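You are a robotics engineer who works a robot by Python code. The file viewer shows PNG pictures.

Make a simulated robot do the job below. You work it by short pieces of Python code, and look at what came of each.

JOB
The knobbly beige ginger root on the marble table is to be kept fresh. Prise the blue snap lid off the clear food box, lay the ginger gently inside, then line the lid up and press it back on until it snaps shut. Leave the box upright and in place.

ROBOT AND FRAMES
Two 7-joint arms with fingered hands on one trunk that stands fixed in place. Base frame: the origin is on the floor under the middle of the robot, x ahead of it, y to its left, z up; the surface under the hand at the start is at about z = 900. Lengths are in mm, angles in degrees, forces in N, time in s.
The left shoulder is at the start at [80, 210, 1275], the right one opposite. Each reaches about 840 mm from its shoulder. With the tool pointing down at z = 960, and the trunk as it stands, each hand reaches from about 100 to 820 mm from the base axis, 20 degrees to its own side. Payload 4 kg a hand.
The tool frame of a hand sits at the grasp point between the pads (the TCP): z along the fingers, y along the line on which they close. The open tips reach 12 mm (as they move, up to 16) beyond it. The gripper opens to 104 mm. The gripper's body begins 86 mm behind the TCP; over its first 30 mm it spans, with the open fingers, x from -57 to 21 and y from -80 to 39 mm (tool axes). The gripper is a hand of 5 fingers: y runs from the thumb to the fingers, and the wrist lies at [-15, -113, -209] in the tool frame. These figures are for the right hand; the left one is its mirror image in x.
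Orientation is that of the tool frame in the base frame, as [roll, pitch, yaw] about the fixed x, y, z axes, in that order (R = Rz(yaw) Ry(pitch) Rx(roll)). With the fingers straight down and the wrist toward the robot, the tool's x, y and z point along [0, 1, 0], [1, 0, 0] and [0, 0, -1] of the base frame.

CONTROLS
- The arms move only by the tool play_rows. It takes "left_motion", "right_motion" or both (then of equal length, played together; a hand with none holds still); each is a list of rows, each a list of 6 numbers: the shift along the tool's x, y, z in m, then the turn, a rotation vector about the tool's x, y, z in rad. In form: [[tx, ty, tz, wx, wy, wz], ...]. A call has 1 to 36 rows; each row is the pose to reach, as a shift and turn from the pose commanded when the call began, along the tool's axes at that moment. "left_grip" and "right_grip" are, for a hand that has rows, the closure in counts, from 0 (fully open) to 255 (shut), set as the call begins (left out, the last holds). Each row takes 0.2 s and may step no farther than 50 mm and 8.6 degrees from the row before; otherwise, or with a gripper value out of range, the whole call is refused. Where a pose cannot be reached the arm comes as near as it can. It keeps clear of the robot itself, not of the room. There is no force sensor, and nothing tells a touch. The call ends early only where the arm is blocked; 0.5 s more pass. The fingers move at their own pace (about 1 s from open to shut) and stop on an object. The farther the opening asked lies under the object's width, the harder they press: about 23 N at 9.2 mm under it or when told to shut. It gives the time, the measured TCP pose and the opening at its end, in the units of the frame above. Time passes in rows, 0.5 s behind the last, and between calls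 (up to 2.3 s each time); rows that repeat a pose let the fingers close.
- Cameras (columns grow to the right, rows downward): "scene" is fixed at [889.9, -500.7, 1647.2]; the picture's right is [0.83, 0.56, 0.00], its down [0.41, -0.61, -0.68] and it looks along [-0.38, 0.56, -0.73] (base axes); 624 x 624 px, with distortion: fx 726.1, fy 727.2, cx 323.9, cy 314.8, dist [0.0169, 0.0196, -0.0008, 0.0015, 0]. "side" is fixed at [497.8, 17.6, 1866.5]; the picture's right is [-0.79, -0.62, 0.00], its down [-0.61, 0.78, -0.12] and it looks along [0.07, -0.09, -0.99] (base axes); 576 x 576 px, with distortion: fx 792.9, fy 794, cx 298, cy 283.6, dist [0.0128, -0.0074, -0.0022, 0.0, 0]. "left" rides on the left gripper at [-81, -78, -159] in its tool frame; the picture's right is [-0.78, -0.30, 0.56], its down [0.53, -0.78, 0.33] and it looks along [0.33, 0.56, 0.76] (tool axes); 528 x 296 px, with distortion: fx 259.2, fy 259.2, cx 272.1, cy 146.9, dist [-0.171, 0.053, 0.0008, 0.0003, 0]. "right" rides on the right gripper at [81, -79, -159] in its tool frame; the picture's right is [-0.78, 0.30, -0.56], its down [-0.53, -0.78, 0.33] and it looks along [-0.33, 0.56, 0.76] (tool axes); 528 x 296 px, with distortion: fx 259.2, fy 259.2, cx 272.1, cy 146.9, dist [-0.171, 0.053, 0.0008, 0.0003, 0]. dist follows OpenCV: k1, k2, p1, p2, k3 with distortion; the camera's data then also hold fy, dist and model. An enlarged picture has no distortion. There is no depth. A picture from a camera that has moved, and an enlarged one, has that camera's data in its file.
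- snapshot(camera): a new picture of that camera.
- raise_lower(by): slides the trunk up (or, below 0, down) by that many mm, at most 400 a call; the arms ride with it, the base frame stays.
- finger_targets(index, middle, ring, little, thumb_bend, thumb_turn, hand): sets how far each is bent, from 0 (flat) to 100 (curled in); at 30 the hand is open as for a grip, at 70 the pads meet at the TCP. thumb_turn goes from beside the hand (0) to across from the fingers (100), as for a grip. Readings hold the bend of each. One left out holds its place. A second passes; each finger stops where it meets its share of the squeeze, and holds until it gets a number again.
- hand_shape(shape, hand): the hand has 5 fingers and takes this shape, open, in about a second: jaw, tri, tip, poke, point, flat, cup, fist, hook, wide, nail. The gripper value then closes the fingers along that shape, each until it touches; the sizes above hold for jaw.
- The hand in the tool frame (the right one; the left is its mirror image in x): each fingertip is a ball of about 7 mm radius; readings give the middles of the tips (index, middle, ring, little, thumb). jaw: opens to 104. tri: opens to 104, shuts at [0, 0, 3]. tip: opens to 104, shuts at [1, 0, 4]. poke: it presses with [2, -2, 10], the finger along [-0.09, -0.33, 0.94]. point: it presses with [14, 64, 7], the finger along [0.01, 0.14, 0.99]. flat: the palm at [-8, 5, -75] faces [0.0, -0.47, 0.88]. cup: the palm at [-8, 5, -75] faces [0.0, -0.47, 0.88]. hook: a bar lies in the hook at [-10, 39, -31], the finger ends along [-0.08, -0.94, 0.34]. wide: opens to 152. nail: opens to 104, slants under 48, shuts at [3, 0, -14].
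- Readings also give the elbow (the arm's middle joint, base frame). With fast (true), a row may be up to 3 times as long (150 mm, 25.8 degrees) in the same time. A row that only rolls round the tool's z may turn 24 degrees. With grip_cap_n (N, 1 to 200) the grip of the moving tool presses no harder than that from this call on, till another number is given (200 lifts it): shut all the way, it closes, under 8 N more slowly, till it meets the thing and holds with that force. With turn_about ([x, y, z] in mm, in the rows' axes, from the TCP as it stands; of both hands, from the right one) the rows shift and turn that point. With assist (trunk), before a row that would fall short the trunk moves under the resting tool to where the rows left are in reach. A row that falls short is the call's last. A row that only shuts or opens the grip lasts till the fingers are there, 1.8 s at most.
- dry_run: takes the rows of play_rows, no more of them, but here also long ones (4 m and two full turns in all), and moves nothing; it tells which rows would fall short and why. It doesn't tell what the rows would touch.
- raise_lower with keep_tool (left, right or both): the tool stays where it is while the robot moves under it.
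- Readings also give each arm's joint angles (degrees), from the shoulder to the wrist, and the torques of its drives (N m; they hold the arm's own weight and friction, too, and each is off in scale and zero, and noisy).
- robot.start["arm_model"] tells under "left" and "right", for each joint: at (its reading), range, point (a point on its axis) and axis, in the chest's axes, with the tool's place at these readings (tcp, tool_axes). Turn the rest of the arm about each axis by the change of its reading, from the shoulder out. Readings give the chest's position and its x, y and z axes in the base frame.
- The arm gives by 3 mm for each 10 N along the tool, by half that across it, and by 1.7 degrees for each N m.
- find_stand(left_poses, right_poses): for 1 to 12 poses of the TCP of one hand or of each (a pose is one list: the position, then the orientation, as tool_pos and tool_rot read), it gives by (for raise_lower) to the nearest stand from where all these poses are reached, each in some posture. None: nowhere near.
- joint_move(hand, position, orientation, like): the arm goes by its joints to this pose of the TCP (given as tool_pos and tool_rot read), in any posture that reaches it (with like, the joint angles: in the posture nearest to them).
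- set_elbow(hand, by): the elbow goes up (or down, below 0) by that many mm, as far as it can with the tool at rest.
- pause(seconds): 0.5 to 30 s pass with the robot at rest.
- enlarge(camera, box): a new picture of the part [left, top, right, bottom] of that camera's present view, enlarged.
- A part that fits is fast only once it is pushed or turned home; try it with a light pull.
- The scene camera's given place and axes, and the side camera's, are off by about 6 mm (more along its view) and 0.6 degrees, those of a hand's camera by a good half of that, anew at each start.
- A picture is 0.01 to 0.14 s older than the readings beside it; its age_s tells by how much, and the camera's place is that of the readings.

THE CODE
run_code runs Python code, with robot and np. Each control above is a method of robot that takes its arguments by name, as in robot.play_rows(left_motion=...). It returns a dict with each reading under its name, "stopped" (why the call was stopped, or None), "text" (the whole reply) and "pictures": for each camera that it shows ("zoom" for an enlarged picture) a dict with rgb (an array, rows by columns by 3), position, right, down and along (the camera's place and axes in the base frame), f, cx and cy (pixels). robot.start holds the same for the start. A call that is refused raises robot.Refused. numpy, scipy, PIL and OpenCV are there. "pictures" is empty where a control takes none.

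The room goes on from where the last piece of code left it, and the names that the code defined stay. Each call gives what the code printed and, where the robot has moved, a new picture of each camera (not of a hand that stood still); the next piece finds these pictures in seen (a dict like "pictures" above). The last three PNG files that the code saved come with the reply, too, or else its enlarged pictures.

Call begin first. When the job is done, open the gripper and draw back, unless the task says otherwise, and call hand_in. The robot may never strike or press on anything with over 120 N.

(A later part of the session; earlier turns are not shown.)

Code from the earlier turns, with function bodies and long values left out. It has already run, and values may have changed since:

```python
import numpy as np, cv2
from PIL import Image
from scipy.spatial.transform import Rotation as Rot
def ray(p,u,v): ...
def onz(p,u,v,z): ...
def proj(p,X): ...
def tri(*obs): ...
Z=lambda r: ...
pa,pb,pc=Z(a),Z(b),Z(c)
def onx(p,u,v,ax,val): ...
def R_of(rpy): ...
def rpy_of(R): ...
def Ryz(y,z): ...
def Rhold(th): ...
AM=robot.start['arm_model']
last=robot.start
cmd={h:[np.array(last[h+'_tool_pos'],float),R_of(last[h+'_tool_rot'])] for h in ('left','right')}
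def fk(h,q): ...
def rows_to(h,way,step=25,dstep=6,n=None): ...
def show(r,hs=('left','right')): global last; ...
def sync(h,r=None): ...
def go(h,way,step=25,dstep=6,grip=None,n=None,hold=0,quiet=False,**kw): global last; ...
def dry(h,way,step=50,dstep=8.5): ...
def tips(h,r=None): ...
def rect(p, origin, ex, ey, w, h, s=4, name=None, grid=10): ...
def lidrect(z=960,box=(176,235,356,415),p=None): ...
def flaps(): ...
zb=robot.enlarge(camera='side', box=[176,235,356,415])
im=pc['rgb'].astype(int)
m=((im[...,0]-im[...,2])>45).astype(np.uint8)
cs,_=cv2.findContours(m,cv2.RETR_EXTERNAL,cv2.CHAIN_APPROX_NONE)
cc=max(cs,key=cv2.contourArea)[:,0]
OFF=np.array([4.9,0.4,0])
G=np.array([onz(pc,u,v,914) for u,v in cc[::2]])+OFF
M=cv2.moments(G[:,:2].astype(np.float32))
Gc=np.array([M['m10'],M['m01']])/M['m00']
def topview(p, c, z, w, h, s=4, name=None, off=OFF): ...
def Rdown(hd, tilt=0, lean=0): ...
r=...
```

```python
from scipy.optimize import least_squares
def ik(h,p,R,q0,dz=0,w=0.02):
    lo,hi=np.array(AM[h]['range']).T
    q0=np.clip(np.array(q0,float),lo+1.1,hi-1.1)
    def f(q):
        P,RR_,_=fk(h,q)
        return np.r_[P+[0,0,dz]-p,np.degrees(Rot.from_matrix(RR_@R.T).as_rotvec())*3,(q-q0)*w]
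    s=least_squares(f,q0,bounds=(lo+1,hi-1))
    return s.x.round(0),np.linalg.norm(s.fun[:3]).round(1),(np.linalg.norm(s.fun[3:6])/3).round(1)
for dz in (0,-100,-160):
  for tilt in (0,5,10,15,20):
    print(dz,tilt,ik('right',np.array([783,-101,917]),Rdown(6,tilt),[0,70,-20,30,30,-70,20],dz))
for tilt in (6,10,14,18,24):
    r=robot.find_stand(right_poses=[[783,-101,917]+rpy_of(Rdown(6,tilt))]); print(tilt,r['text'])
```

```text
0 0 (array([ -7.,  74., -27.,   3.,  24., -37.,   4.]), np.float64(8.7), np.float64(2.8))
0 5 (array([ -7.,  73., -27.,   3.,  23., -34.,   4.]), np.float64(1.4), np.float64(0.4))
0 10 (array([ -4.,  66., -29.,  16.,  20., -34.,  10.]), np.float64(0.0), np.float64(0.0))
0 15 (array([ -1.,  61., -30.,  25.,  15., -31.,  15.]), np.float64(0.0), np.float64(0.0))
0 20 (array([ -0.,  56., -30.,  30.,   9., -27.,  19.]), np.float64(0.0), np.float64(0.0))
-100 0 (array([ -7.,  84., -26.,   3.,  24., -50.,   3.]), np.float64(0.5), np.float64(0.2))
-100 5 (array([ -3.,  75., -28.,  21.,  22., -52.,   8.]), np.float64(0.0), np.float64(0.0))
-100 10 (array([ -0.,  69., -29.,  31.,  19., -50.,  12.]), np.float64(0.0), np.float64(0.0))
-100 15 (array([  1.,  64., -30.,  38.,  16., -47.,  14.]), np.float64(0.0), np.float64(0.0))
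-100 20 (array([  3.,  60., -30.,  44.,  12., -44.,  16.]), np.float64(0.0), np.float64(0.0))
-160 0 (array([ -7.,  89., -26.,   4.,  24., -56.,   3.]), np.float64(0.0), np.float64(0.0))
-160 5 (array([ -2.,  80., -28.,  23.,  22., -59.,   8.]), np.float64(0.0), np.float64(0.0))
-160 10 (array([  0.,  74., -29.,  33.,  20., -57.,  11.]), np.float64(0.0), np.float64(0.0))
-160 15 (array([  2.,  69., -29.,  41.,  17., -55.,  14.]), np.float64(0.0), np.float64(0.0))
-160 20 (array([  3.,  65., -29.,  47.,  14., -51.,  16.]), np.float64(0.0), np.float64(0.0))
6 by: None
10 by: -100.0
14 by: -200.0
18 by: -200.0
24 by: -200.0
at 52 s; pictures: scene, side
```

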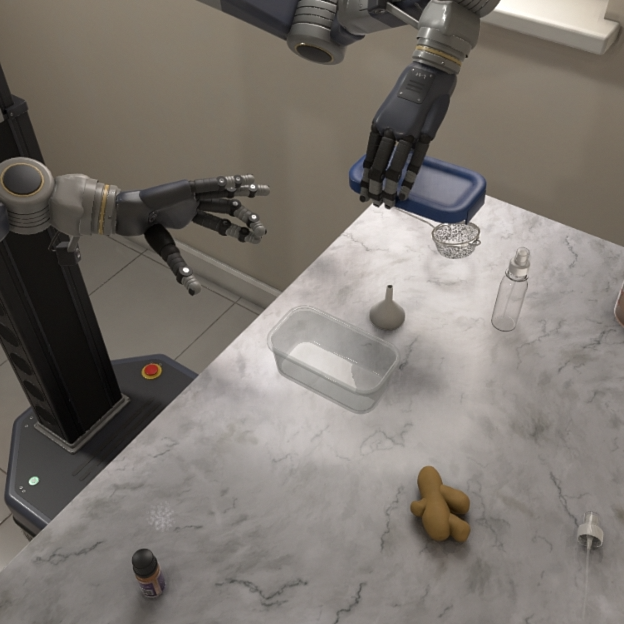

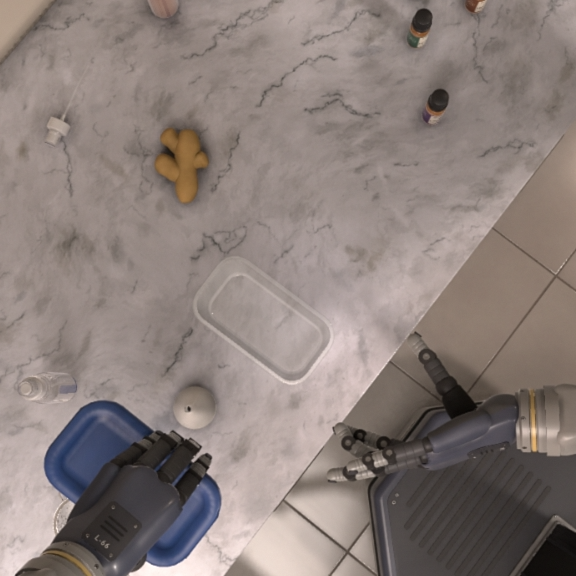

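```python
sync('right')
r=robot.hand_shape(shape='jaw',hand='right')
print(ik('left',np.array([530,193,1040]),cmd['left'][1],last['left_joint angles'],-130))
way=[([520,-150,1080],Rdown(75,0)),([660,-150,1040],Rdown(10,5))]
dry('right',way)
r=go('right',way,step=30,dstep=7)
r=go('left',[([540,200,1040],None)],step=12)
r=robot.raise_lower(by=-130,keep_tool='both'); show(r); print(r['left_fingertips'])
```

```text
(array([  32.,   78.,  -40.,   64.,   90., -110.,  -58.]), np.float64(0.0), np.float64(0.0))
17 every row is in reach
right fingertips at the last pose, as now bent (base frame): [[714.0, -133.0, 1040.0], [718.0, -150.0, 1039.0], [722.0, -166.0, 1043.0], [720.0, -182.0, 1061.0], [599.0, -159.0, 1030.0]]
t 58.6 stopped None chest [4.4, 0.4, 1274.8]
right [655.8, -148.9, 1037.6] [175.1, -0.3, 100.0] err [-4.2  1.1 -2.4] [0.3 0.2 0. ] w 98.8 bend [30.0, 30.0, 30.0, 30.0, 33.0, 97.0]
    q [30.3, 64.4, -62.0, 76.0, 40.1, -69.0, 24.4] tau [0.48, 15.35, 7.0, 3.37, -0.59, 0.59, 0.11] elbow [299.4, -363.3, 1134.8]
t 59.8 stopped None chest [4.3, 0.4, 1274.8]
left [540.4, 201.2, 1038.4] [-179.8, 0.0, -0.2] err [ 0.4  1.2 -1.6] [ 0.2 -0.  -0.2] w 93.0 bend [29.0, 34.0, 35.0, 39.0, 41.0, 98.0]
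    q [35.4, 63.0, -46.4, 65.1, 81.1, -101.6, -69.7] tau [-0.04, 11.58, 2.03, 2.59, 0.88, 0.38, 0.05] elbow [283.4, 373.0, 1127.0]
t 62.2 stopped None chest [4.1, 0.5, 1148.2]
left [541.0, 202.5, 1038.5] [-179.8, 0.0, -0.2] err [ 1.   2.5 -1.5] [ 0.2 -0.  -0.2] w 93.4 bend [30.0, 34.0, 35.0, 40.0, 41.0, 98.0]
    q [32.5, 78.3, -40.7, 61.9, 89.2, -110.4, -60.5] tau [-0.27, 12.8, 1.69, 2.06, 0.75, 0.63, 0.01] elbow [319.4, 377.8, 1072.9]
right [655.7, -149.0, 1038.0] [175.1, -0.3, 100.1] err [-4.3  1.  -2. ] [0.3 0.2 0.1] w 98.8 bend [30.0, 30.0, 30.0, 30.0, 33.0, 97.0]
    q [26.9, 79.3, -54.0, 73.8, 49.3, -81.7, 23.4] tau [0.34, 16.11, 7.36, 2.88, -0.69, 0.63, 0.13] elbow [335.3, -356.5, 1080.5]
[[-5.8, 58.1, 3.1], [11.2, 54.5, 4.1], [28.2, 54.4, 0.3], [42.8, 49.0, -13.9], [-0.6, -53.7, 2.3]]
at 62 s; pictures: scene, right, left, side
```

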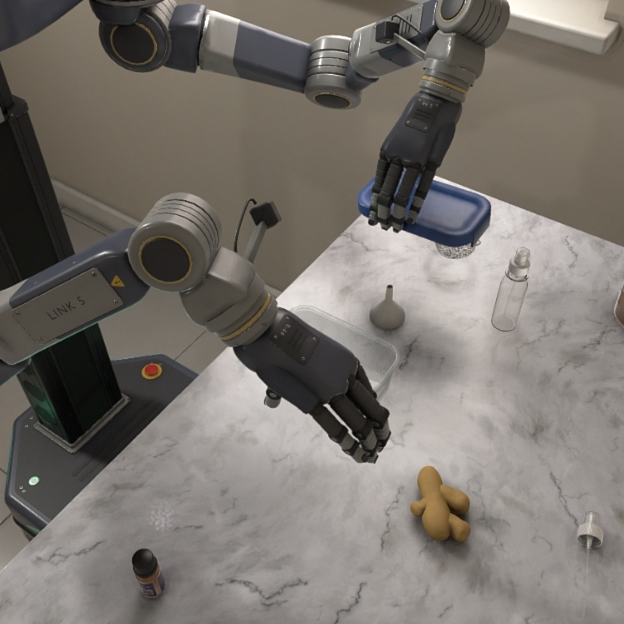

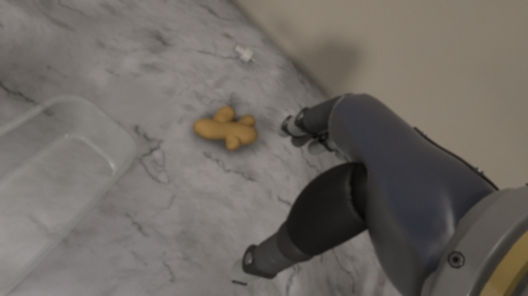

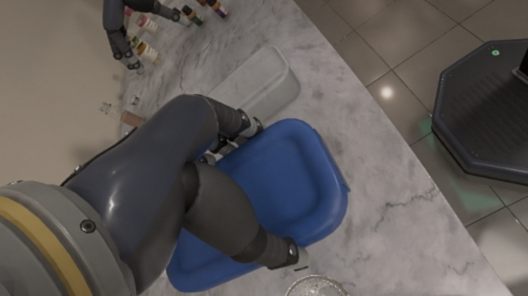

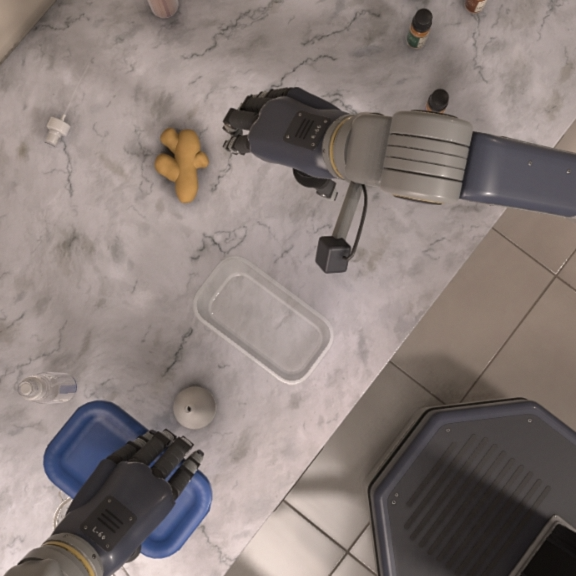

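```python
sync('right'); sync('left')
Rg=Rdown(4,3.5)
dry('right',[([782,-102,965],Rg),([782,-102,917],Rg)])
r=go('right',[([765,-110,1000],Rg),([782,-102,955],Rg)],step=18,grip=32,hold=1)
T=tips('right'); print(T.round(1))
zr=robot.enlarge(camera='right', box=[160,80,400,296])
zs=robot.enlarge(camera='scene', box=[370,420,520,570])
im=topview(Z(zr),(785,-100),914,130,130,s=5,off=np.zeros(3))
for t in T: cv2.circle(im,(int((-100+65-t[1])*5),int((785+65-t[0])*5)),35,(0,255,0),1)
Image.fromarray(im).save('r1.png'); Image.fromarray(Z(zs)['rgb']).save('r2.png')
```

```text
5 every row is in reach
right fingertips at the last pose, as now bent (base frame): [[841.0, -93.0, 917.0], [843.0, -110.0, 916.0], [845.0, -127.0, 920.0], [842.0, -142.0, 939.0], [724.0, -107.0, 910.0]]
t 64.8 stopped None chest [4.3, 0.8, 1148.2]
right [782.8, -102.3, 953.9] [176.4, 0.1, 93.9] err [ 0.8 -0.3 -1.1] [-0.1 -0.1 -0.1] w 92.1 bend [34.0, 35.0, 35.0, 38.0, 35.0, 98.0]
    q [1.0, 84.2, -53.6, 23.0, 43.6, -58.4, 15.9] tau [0.59, 20.74, 3.09, 4.5, -0.42, 0.61, 0.15] elbow [375.7, -234.4, 1105.8]
[[ 835.5  -92.6  952.4]
 [ 836.8 -109.9  953.2]
 [ 837.4 -125.   957.6]
 [ 834.2 -141.6  972.2]
 [ 730.  -105.8  948. ]]
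at 65 s; pictures: scene, right, side, r1.png, r2.png
```

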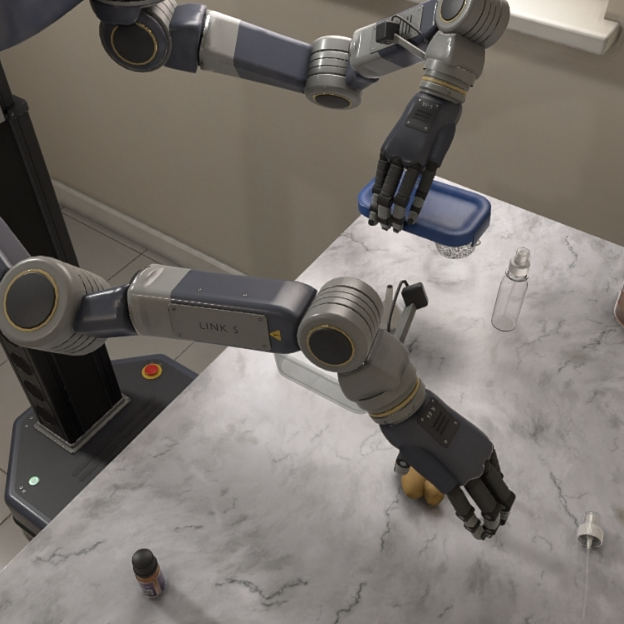

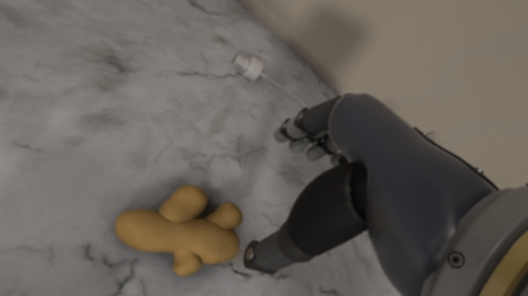

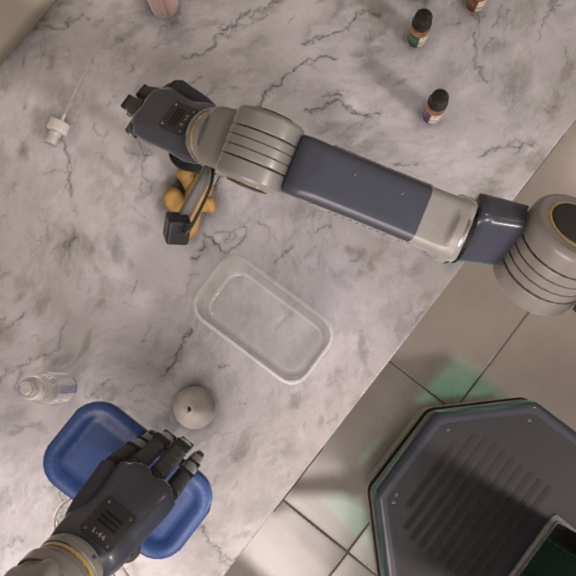

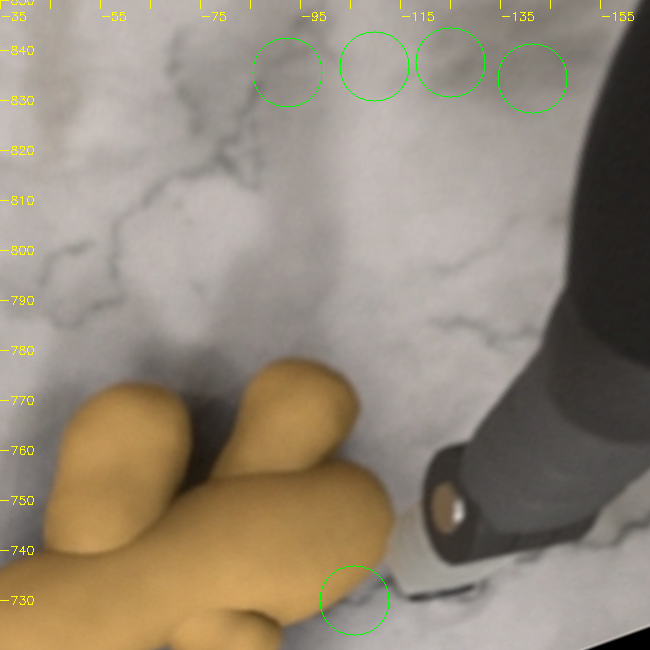

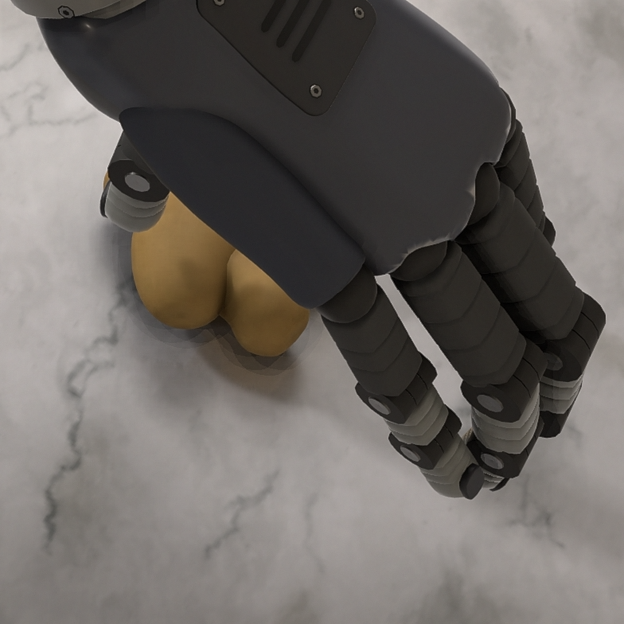

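```python
r=go('right',[([770,-110,1000],None),([690,-190,1030],None)],step=20)
def ginger(box=(130,130,270,270),z=914,name='r1.png'):
    p=Z(robot.enlarge(camera='side', box=list(box)))
    im=p['rgb'].astype(int); m=((im[...,0]-im[...,2])>45).astype(np.uint8)
    cs,_=cv2.findContours(m,cv2.RETR_EXTERNAL,cv2.CHAIN_APPROX_NONE); cc=max(cs,key=cv2.contourArea)[:,0]
    G=np.array([onz(p,u,v,z) for u,v in cc[::2]])+OFF
    M=cv2.moments(G[:,:2].astype(np.float32)); c=np.array([M['m10'],M['m01']])/M['m00']
    ang=0.5*np.degrees(np.arctan2(2*M['mu11'],M['mu20']-M['mu02']))
    print('ginger centroid',c.round(1),'axis',round(ang,1),'area',round(M['m00']))
    if name: topview(p,np.round(c,-1),z,120,120,s=5,name=name)
    return p,G,c,ang
print('orig axis',0.5*np.degrees(np.arctan2(2*M['mu11'],M['mu20']-M['mu02'])),M['m00'])
g1=ginger()
r=robot.pause(seconds=1.5)
g2=ginger()
```

```text
t 67.2 stopped None chest [3.8, 0.1, 1142.2]
right [691.5, -191.0, 1029.5] [176.4, 0.1, 93.9] err [ 1.5 -1.  -0.5] [-0.1 -0.1 -0.1] w 92.1 bend [34.0, 35.0, 35.0, 38.0, 35.0, 98.0]
    q [25.8, 82.0, -53.7, 62.8, 48.0, -79.4, 21.6] tau [-0.3, 18.46, 7.18, 2.32, -0.48, 0.48, 0.1] elbow [338.5, -352.1, 1088.8]
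orig axis -43.77211750869233 3688.49387255928
ginger centroid [739.3 -70. ] axis -61.5 area 3662
ginger centroid [739.2 -70. ] axis -61.5 area 3662
at 69 s; pictures: scene, right, side, r1.png
```

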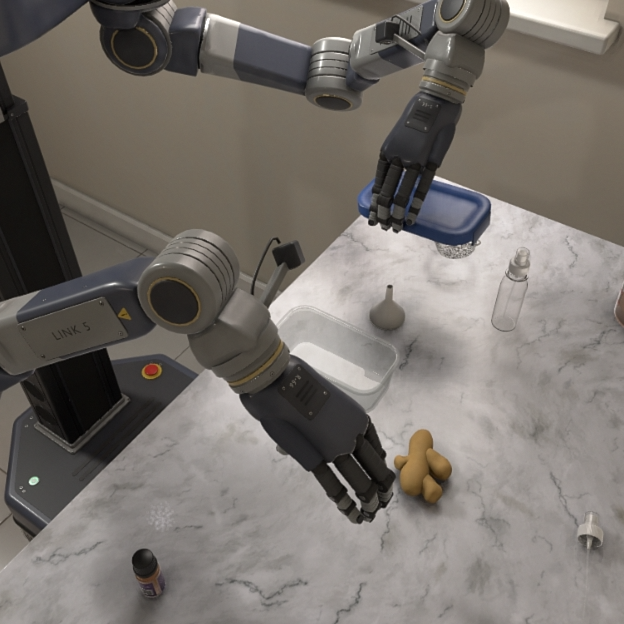

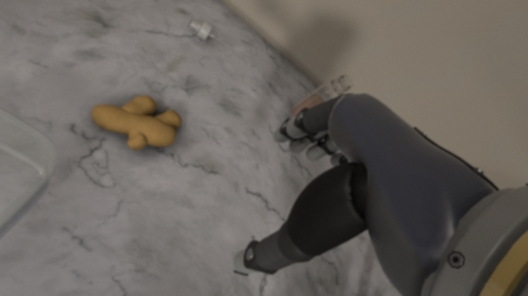

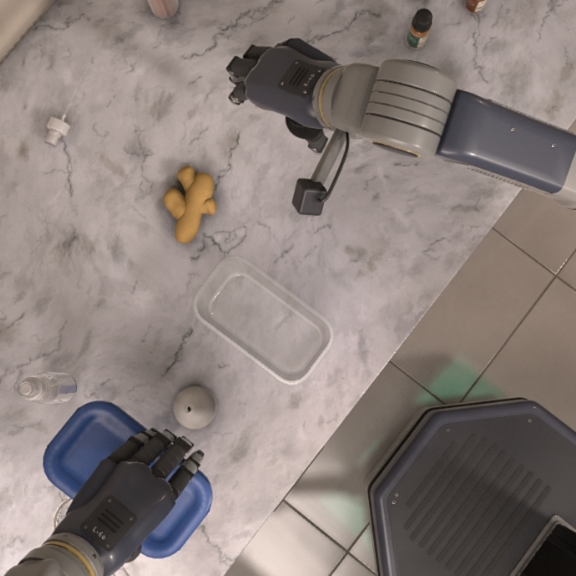

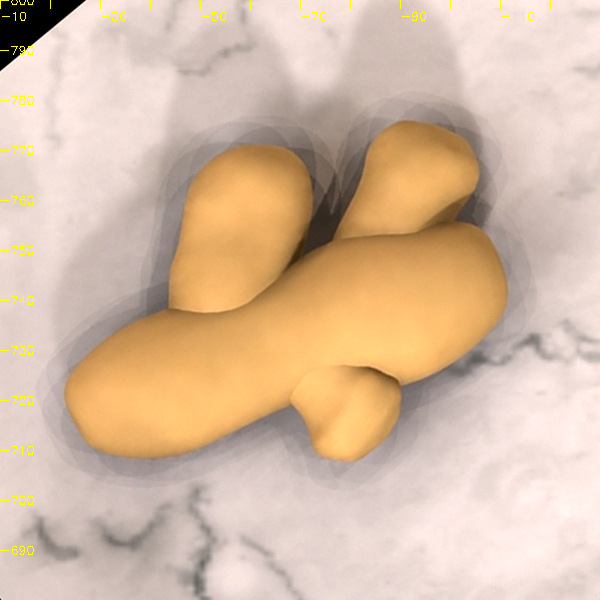

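```python
sync('right')
Rg=Rdown(-10,1.5)
dry('right',[([744,-69,965],Rg),([744,-69,916],Rg)])
r=go('right',[([735,-85,1000],Rg),([744,-69,955],Rg)],step=18,hold=1)
def check_tips(c,z=914,box=(160,80,400,296),name='r1.png'):
    T=tips('right'); print(T.round(1))
    zr=robot.enlarge(camera='right', box=list(box))
    im=topview(Z(zr),c,z,130,130,s=5,off=np.zeros(3))
    for t in T: cv2.circle(im,(int((c[1]+65-t[1])*5),int((c[0]+65-t[0])*5)),35,(0,255,0),1)
    Image.fromarray(im).save(name)
check_tips((745,-65))
```

```text
4 every row is in reach
right fingertips at the last pose, as now bent (base frame): [[797.0, -72.0, 912.0], [794.0, -89.0, 913.0], [791.0, -105.0, 917.0], [785.0, -120.0, 932.0], [691.0, -59.0, 911.0]]
t 71.3 stopped None chest [4.6, 1.0, 1143.7]
right [743.3, -68.1, 955.6] [178.5, 0.3, 80.0] err [-0.7  0.9  0.6] [-0.3  0.1  0. ] w 92.1 bend [34.0, 35.0, 35.0, 38.0, 35.0, 98.0]
    q [-0.4, 82.8, -59.3, 35.0, 34.8, -71.5, 42.2] tau [0.53, 19.33, 4.8, 3.46, -0.85, 0.37, 0.14] elbow [375.8, -224.5, 1097.9]
[[ 796.7  -71.3  952.2]
 [ 793.8  -88.5  953. ]
 [ 791.  -103.3  957.4]
 [ 784.4 -118.6  972.2]
 [ 691.   -58.8  951.6]]
at 71 s; pictures: scene, right, side, r1.png
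```

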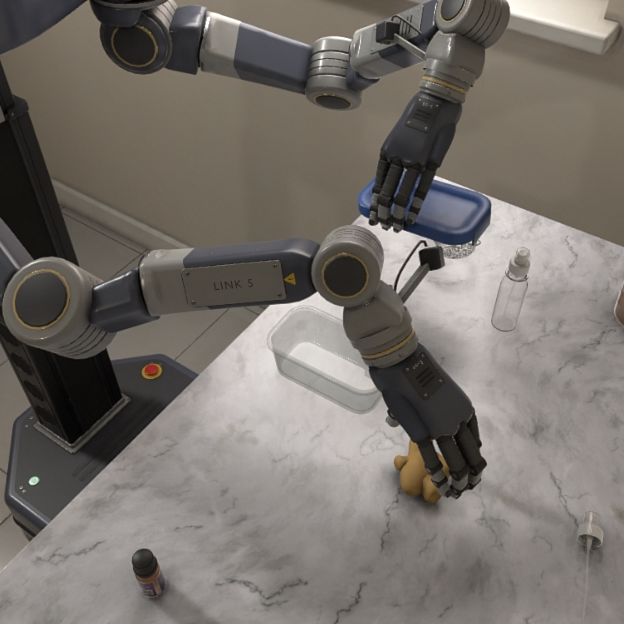

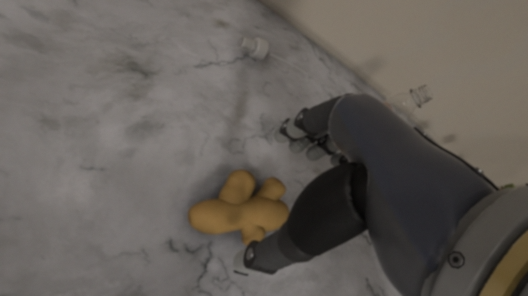

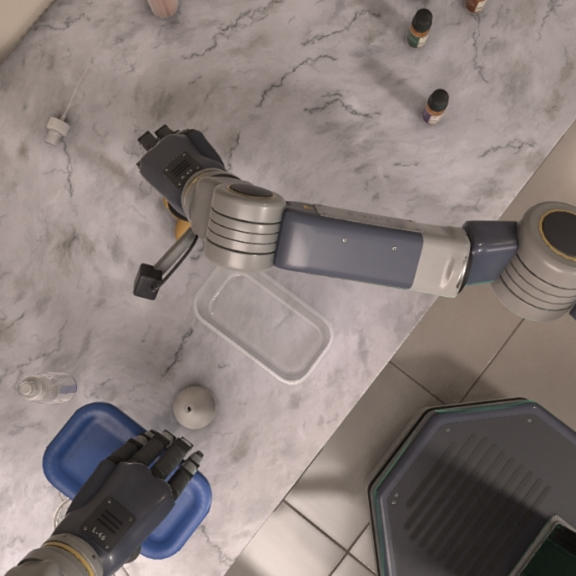

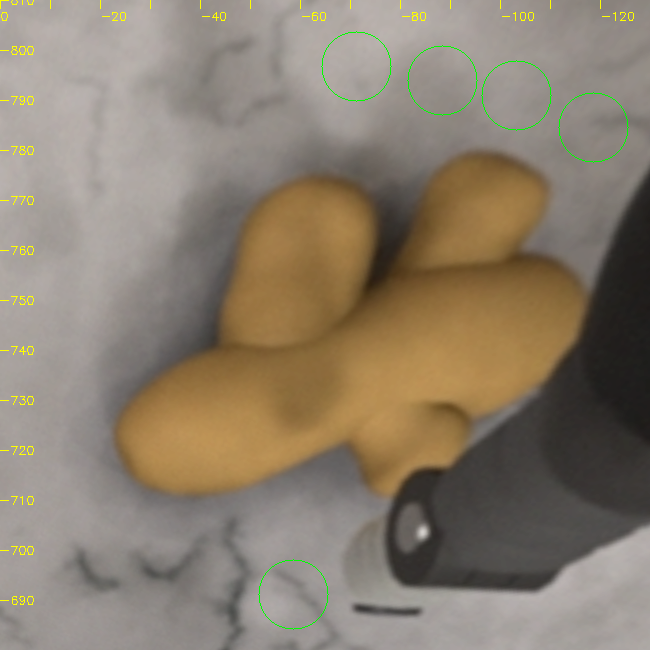

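```python
r=go('right',[([745,-69.5,916],None)],step=8,hold=1); print(tips('right').round(1))
r=go('right',[(cmd['right'][0],None)],grip=150,hold=6,grip_cap_n=12); print(r['right_fingertips']); print(tips('right').round(1))
r=go('right',[(cmd['right'][0]+[0,0,24],None)],step=6); print(r['right_fingertips'])
zr=robot.enlarge(camera='right', box=[160,80,400,296])
zs=robot.enlarge(camera='scene', box=[360,390,510,540])
```

```text
t 72.7 stopped None chest [4.7, 1.1, 1143.8]
right [744.0, -67.9, 915.4] [178.5, 0.3, 80.0] err [-1.   1.6 -0.6] [-0.3  0.1  0. ] w 92.1 bend [34.0, 35.0, 35.0, 38.0, 35.0, 98.0]
    q [0.0, 79.5, -61.9, 34.6, 34.7, -67.5, 44.1] tau [0.12, 19.84, 4.53, 3.53, -0.87, 0.36, 0.12] elbow [372.8, -227.7, 1080.2]
[[ 797.4  -71.1  912. ]
 [ 794.5  -88.3  912.8]
 [ 791.7 -103.1  917.2]
 [ 785.1 -118.4  932. ]
 [ 691.7  -58.6  911.4]]
t 75.2 stopped None chest [4.7, 1.0, 1143.8]
right [744.0, -67.9, 915.5] [178.5, 0.3, 80.0] err [-1.   1.6 -0.5] [-0.3  0.1  0. ] w 45.5 bend [53.0, 53.0, 50.0, 58.0, 52.0, 100.0]
    q [0.0, 79.5, -61.9, 34.7, 34.7, -67.5, 44.1] tau [-0.12, 20.52, 3.92, 2.91, -0.74, 0.23, 0.1] elbow [371.0, -227.0, 1080.2]
[[5.4, 27.8, 3.7], [-10.9, 28.0, 3.7], [-27.5, 34.0, -0.5], [-42.8, 25.5, -13.2], [-0.5, -33.8, 3.5]]
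[[ 772.4  -67.4  912.5]
 [ 769.8  -83.5  912.6]
 [ 772.7 -100.9  917. ]
 [ 761.3 -114.3  929.6]
 [ 710.7  -62.6  911.1]]
t 76.5 stopped None chest [4.7, 1.0, 1143.8]
right [744.7, -69.0, 939.8] [178.5, 0.3, 80.0] err [-0.3  0.5 -0.2] [-0.3  0.1  0. ] w 45.3 bend [54.0, 54.0, 50.0, 58.0, 52.0, 100.0]
    q [-0.1, 81.6, -60.8, 34.9, 35.2, -69.8, 43.0] tau [0.08, 20.73, 4.45, 2.9, -0.92, 0.43, 0.19] elbow [373.2, -226.0, 1091.8]
[[5.4, 27.8, 3.7], [-10.9, 28.0, 3.7], [-27.5, 34.0, -0.5], [-42.8, 25.5, -13.2], [1.1, -33.5, 2.8]]
at 77 s; pictures: scene, right, side, 139_zoom.png, 140_zoom.png
```

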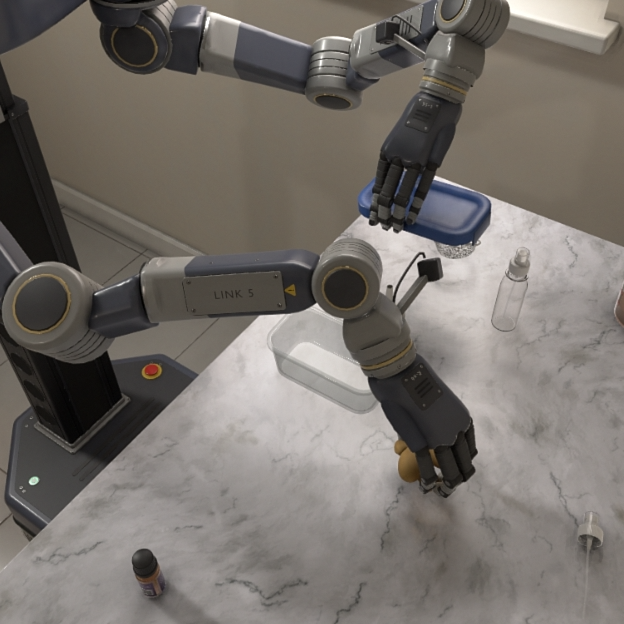

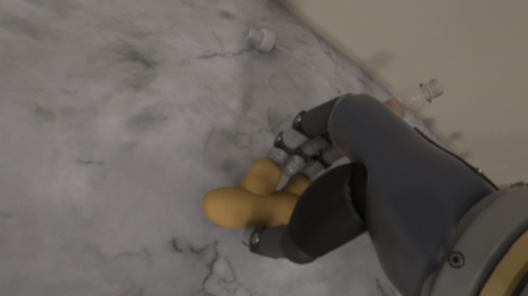

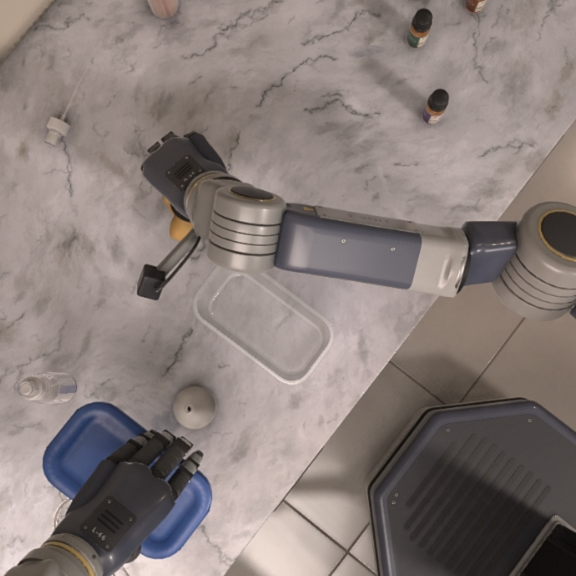

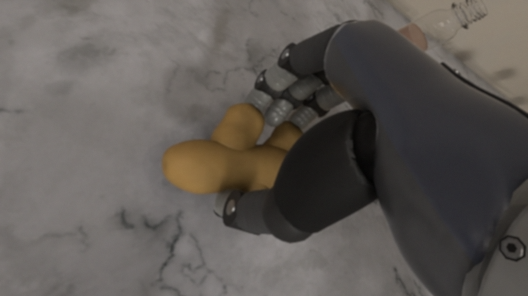

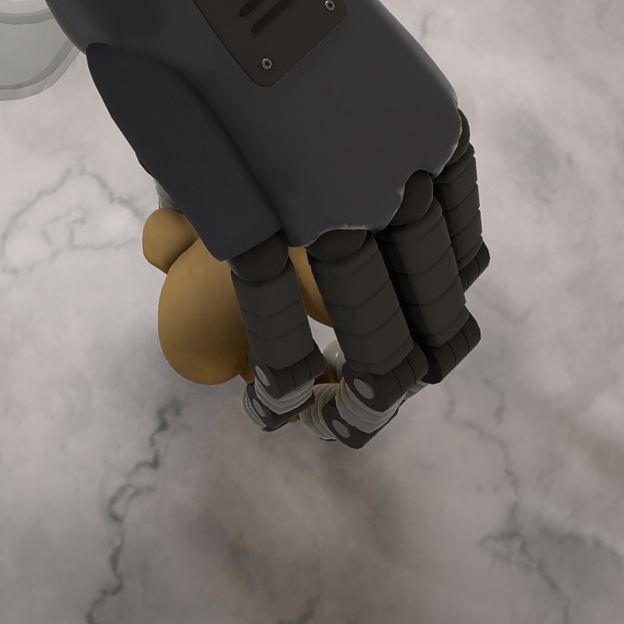

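```python
R2=Rdown(-70,1.5)
way=[([735,-130,945],Rdown(-15,1.5)),([610,-185,945],R2)]
d_=dry('right',way+[([610,-185,916],R2)])
if 'every row' in d_['text']:
    r=go('right',way,step=15,dstep=5); print(r['right_fingertips'])
    r=go('right',[([610,-185,916.5],R2)],step=5,hold=1); print(tips('right').round(1))
    zs=robot.enlarge(camera='scene', box=[210,380,380,550])
```

```text
10 every row is in reach
right fingertips at the last pose, as now bent (base frame): [[624.0, -209.0, 912.0], [608.0, -215.0, 912.0], [595.0, -226.0, 916.0], [577.0, -222.0, 929.0], [599.0, -152.0, 912.0]]
t 80.2 stopped None chest [4.1, -0.2, 1145.6]
right [609.4, -185.0, 945.4] [178.5, -0.2, 19.9] err [-0.6  0.   0.4] [ 0.1 -0.2 -0.1] w 45.3 bend [54.0, 54.0, 50.0, 58.0, 52.0, 100.0]
    q [14.0, 79.0, -70.0, 63.6, 32.1, -115.4, 102.6] tau [-0.45, 18.08, 6.42, 1.3, -1.11, -0.22, 0.15] elbow [362.6, -300.4, 1080.9]
[[5.4, 27.8, 3.7], [-10.9, 28.0, 3.7], [-27.5, 34.0, -0.5], [-42.8, 25.5, -13.2], [1.1, -33.5, 2.8]]
t 81.9 stopped None chest [4.3, -0.0, 1145.6]
right [609.5, -182.8, 915.0] [178.5, 0.0, 20.2] err [-0.5  2.2 -1.5] [-0.  -0.   0.2] w 45.7 bend [54.0, 54.0, 51.0, 58.0, 52.0, 99.0]
    q [14.0, 75.7, -70.9, 63.2, 30.3, -112.8, 103.6] tau [0.34, 17.63, 6.25, 2.09, -1.16, -0.32, 0.2] elbow [357.0, -299.3, 1065.9]
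[[ 624.2 -207.1  912. ]
 [ 609.  -212.9  912. ]
 [ 593.4 -223.4  916.2]
 [ 578.  -221.2  928.9]
 [ 599.  -151.1  911.3]]
at 82 s; pictures: scene, right, side, 145_zoom.png
```

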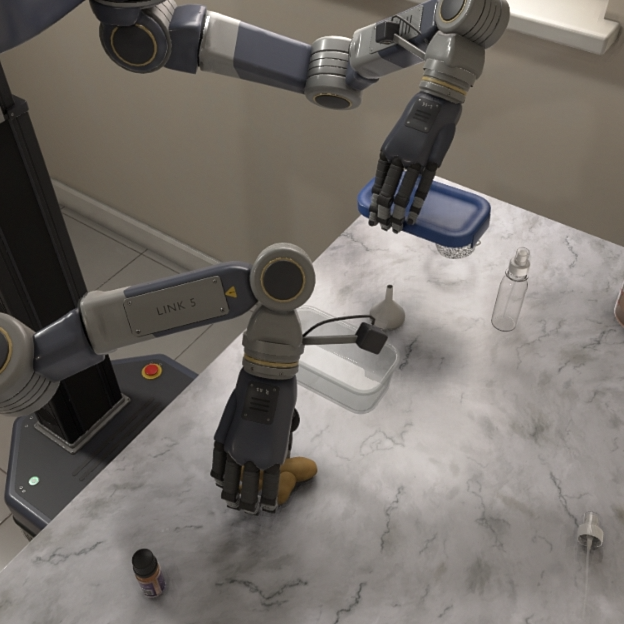

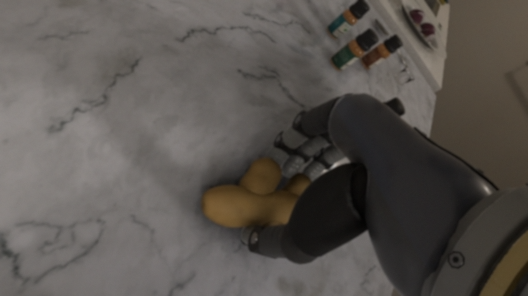

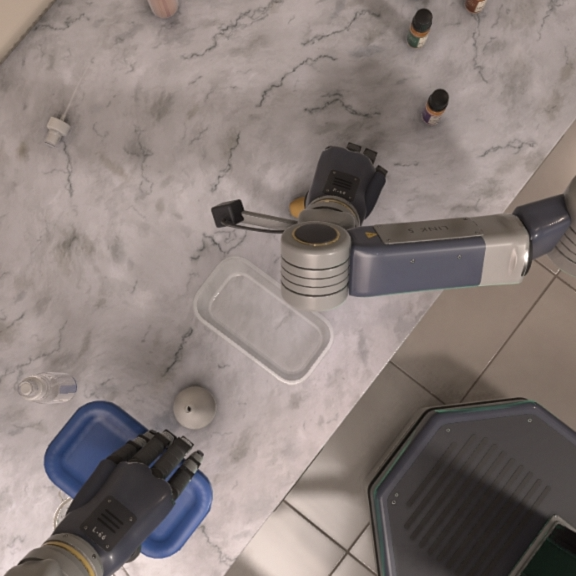

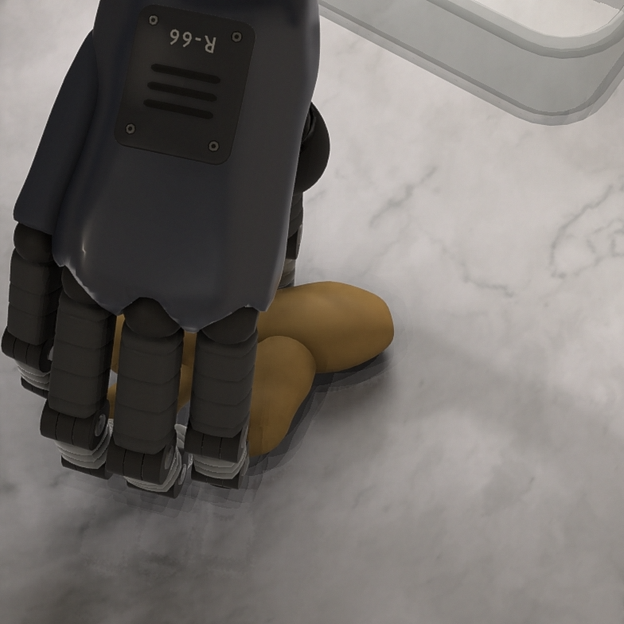

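```python
r=go('right',[(cmd['right'][0],None)],grip=30,hold=4); print(r['right_fingertips'])
r=go('right',[([610,-185,948],R2)],step=8)
r=go('right',[([600,-200,975],Rdown(-35,0)),([560,-260,1030],Rdown(50,0))],step=20,dstep=7)
r=robot.hand_shape(shape='tri',hand='right'); print(r['right_fingertips'],r['right_width'])
g=ginger(box=(260,130,390,260))
```

```text
t 84.1 stopped None chest [4.2, -0.0, 1145.6]
right [609.4, -182.8, 915.2] [178.5, 0.0, 20.2] err [-0.6  2.2 -1.3] [-0.  -0.   0.2] w 93.9 bend [34.0, 35.0, 35.0, 36.0, 33.0, 98.0]
    q [14.0, 75.7, -70.8, 63.2, 30.3, -112.9, 103.6] tau [0.19, 17.12, 5.77, 1.72, -1.09, -0.3, 0.11] elbow [357.0, -299.3, 1065.9]
[[6.2, 52.7, 3.8], [-10.9, 52.9, 3.6], [-28.4, 53.6, 0.1], [-42.8, 53.1, -17.2], [-0.1, -54.2, 2.8]]
t 85.5 stopped None chest [4.2, -0.0, 1145.1]
right [608.4, -184.5, 947.0] [178.5, 0.0, 20.2] err [-1.6  0.5 -1. ] [-0.  -0.   0.2] w 94.0 bend [34.0, 35.0, 35.0, 36.0, 33.0, 98.0]
    q [14.1, 79.4, -69.8, 63.8, 32.5, -115.7, 102.2] tau [0.14, 16.45, 5.63, 1.13, -1.17, -0.23, 0.13] elbow [359.9, -299.2, 1082.9]
t 89.8 stopped None chest [3.0, 0.0, 1146.8]
right [558.9, -259.4, 1029.5] [179.8, 0.2, 140.2] err [-1.1  0.6 -0.5] [ 0.  -0.3  0.2] w 93.9 bend [34.0, 35.0, 35.0, 36.0, 33.0, 98.0]
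    q [49.9, 79.1, -53.6, 76.2, 87.2, -89.0, -28.6] tau [0.25, 16.0, 7.61, 1.83, 0.3, 0.4, 0.13] elbow [255.8, -443.5, 1077.1]
[[8.1, 57.6, 3.3], [-8.9, 57.6, 3.2], [-26.0, -7.3, -51.7], [-37.5, -8.1, -57.2], [0.4, -59.0, 2.6]] 97.7
ginger centroid [ 605.2 -176.3] axis 51.5 area 3625
at 91 s; pictures: scene, right, side, r1.png
```

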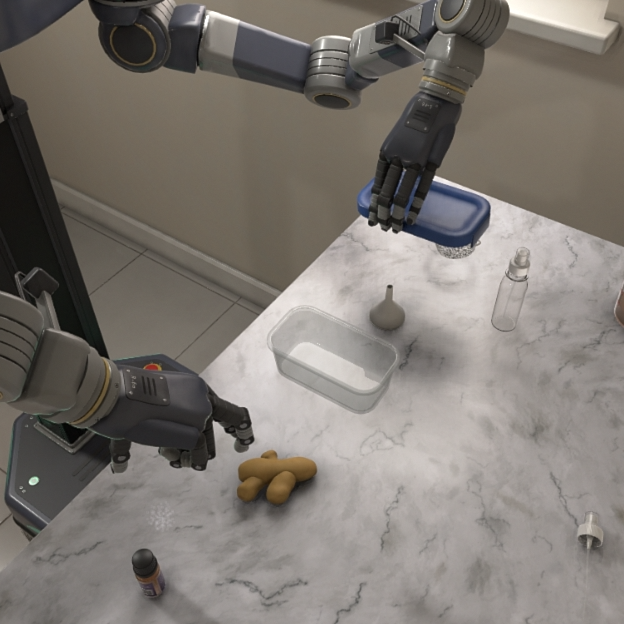

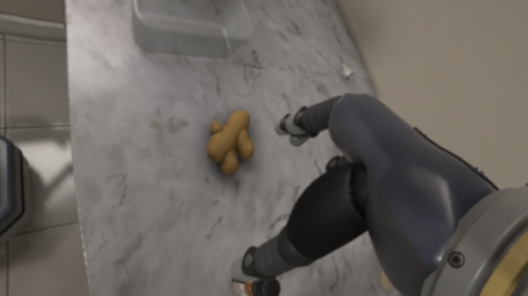

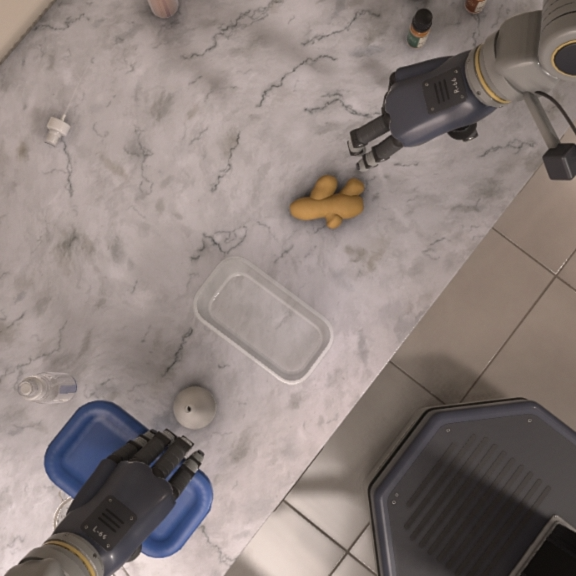

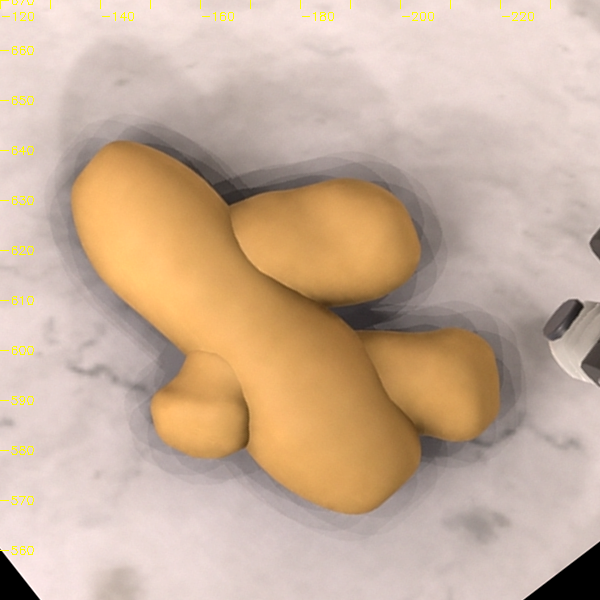

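```python
sync('right')
R3=Rdown(49.5,0,10)
r=go('right',[([600,-185,990],R3),([607.5,-173,952],R3)],step=18,grip=0,hold=1); print(r['right_fingertips'])
check_tips((605,-175))
```

```text
t 95.1 stopped None chest [4.0, 1.0, 1143.7]
right [607.3, -171.5, 949.9] [-179.7, 9.8, 139.3] err [-0.2  1.5 -2.1] [-0.1  0.3 -0.3] w 96.9 bend [30.0, 30.0, 95.0, 96.0, 35.0, 97.0]
    q [39.8, 73.5, -64.9, 79.4, 70.6, -72.5, -20.5] tau [0.59, 14.59, 7.69, 2.24, -0.14, 0.56, 0.17] elbow [290.1, -405.3, 1050.8]
[[8.9, 58.0, 2.8], [-9.2, 59.7, 3.8], [-24.9, -6.9, -54.3], [-36.5, -7.7, -62.8], [0.1, -59.0, 0.7]]
[[ 638.9 -122.2  945.3]
 [ 653.6 -132.6  947.4]
 [ 614.6 -186.5 1007.7]
 [ 621.7 -193.6 1018. ]
 [ 568.8 -216.2  949.5]]
at 95 s; pictures: scene, right, side, r1.png
```

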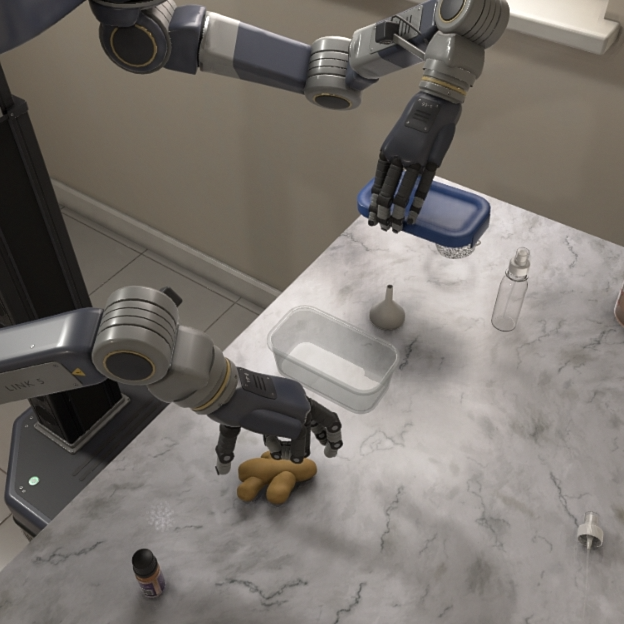

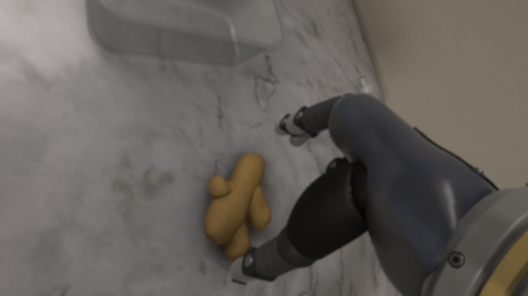

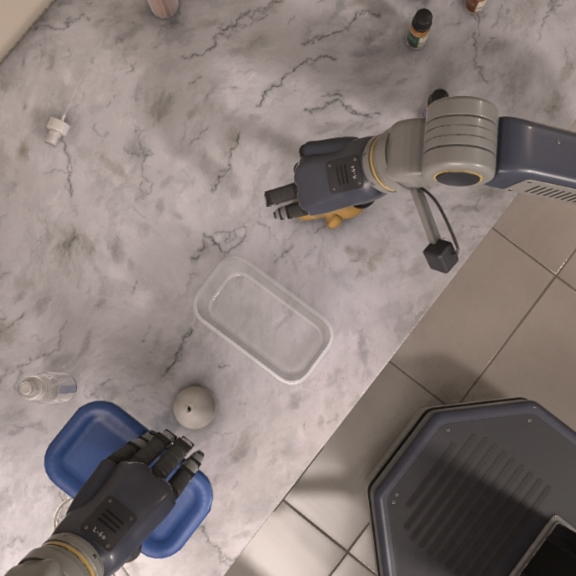

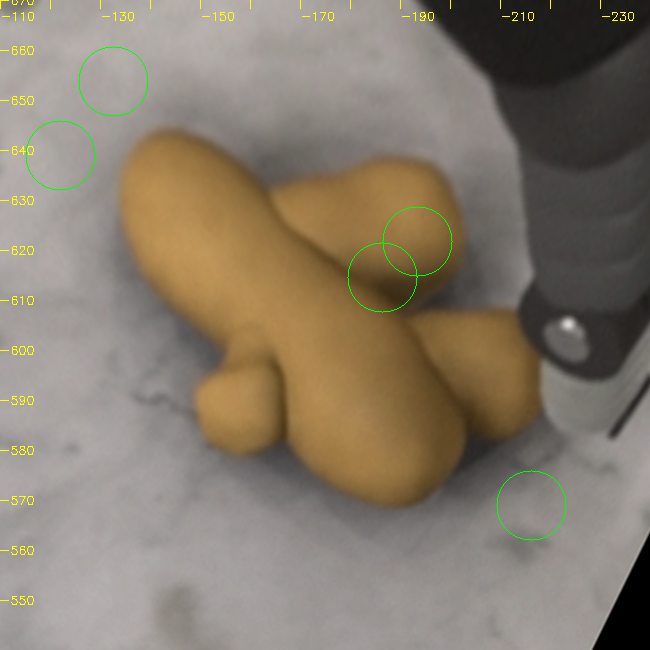

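```python
r=go('right',[([608,-173,917.5],None)],step=8,hold=1); print(tips('right').round(1))
r=go('right',[(cmd['right'][0],None)],grip=95,hold=6,grip_cap_n=12); print(r['right_fingertips']); print(tips('right').round(1))
gz0=r['right_tool_pos'][2]
r=go('right',[(cmd['right'][0]+[0,0,24],None)],step=6); print(r['right_fingertips'])
zr=robot.enlarge(camera='right', box=[160,80,400,296])
zs=robot.enlarge(camera='scene', box=[200,380,360,540])
```

```text
t 98.6 stopped None chest [4.0, 0.9, 1143.7]
right [608.4, -172.4, 917.6] [-179.8, 9.8, 139.3] err [0.4 0.6 0.1] [-0.   0.3 -0.2] w 96.9 bend [30.0, 30.0, 95.0, 96.0, 35.0, 97.0]
    q [40.5, 69.2, -66.7, 79.3, 68.0, -69.5, -22.2] tau [0.3, 14.57, 7.83, 2.48, -0.04, 0.63, 0.16] elbow [279.6, -404.7, 1032.0]
[[ 640.  -123.1  913.1]
 [ 654.7 -133.5  915.2]
 [ 615.6 -187.5  975.4]
 [ 622.7 -194.6  985.7]
 [ 569.9 -217.1  917.1]]
t 100.9 stopped None chest [3.9, 1.0, 1143.7]
right [608.4, -173.6, 919.1] [-179.9, 9.8, 139.3] err [ 0.4 -0.6  1.6] [ 0.1  0.2 -0.2] w 82.2 bend [36.0, 39.0, 100.0, 100.0, 41.0, 99.0]
    q [40.6, 69.3, -66.7, 79.3, 68.0, -69.4, -22.2] tau [-0.12, 14.05, 7.31, 2.56, 0.15, 0.28, 0.15] elbow [279.5, -406.5, 1030.9]
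[[10.0, 51.1, 4.7], [-9.5, 48.2, 3.4], [-25.3, -4.7, -65.0], [-37.4, -4.9, -70.0], [-0.3, -44.1, 3.7]]
[[ 634.9 -129.   912.7]
 [ 647.4 -143.6  917.3]
 [ 615.9 -186.1  987.5]
 [ 624.2 -193.5  994.5]
 [ 580.3 -207.6  915.6]]
t 102.1 stopped None chest [4.0, 0.9, 1143.3]
right [608.1, -173.4, 941.2] [-179.8, 9.8, 139.3] err [ 0.1 -0.4 -0.3] [-0.   0.3 -0.2] w 81.6 bend [36.0, 39.0, 100.0, 100.0, 41.0, 99.0]
    q [40.2, 72.5, -65.7, 79.4, 70.2, -71.4, -21.1] tau [0.19, 15.23, 8.67, 2.16, 0.04, 0.66, 0.16] elbow [285.6, -407.8, 1044.9]
[[8.7, 51.6, 4.7], [-8.7, 46.9, 4.5], [-25.6, -4.0, -65.1], [-36.7, -5.7, -71.0], [-0.3, -44.1, 3.7]]
at 102 s; pictures: scene, right, side, 159_zoom.png, 160_zoom.png
```

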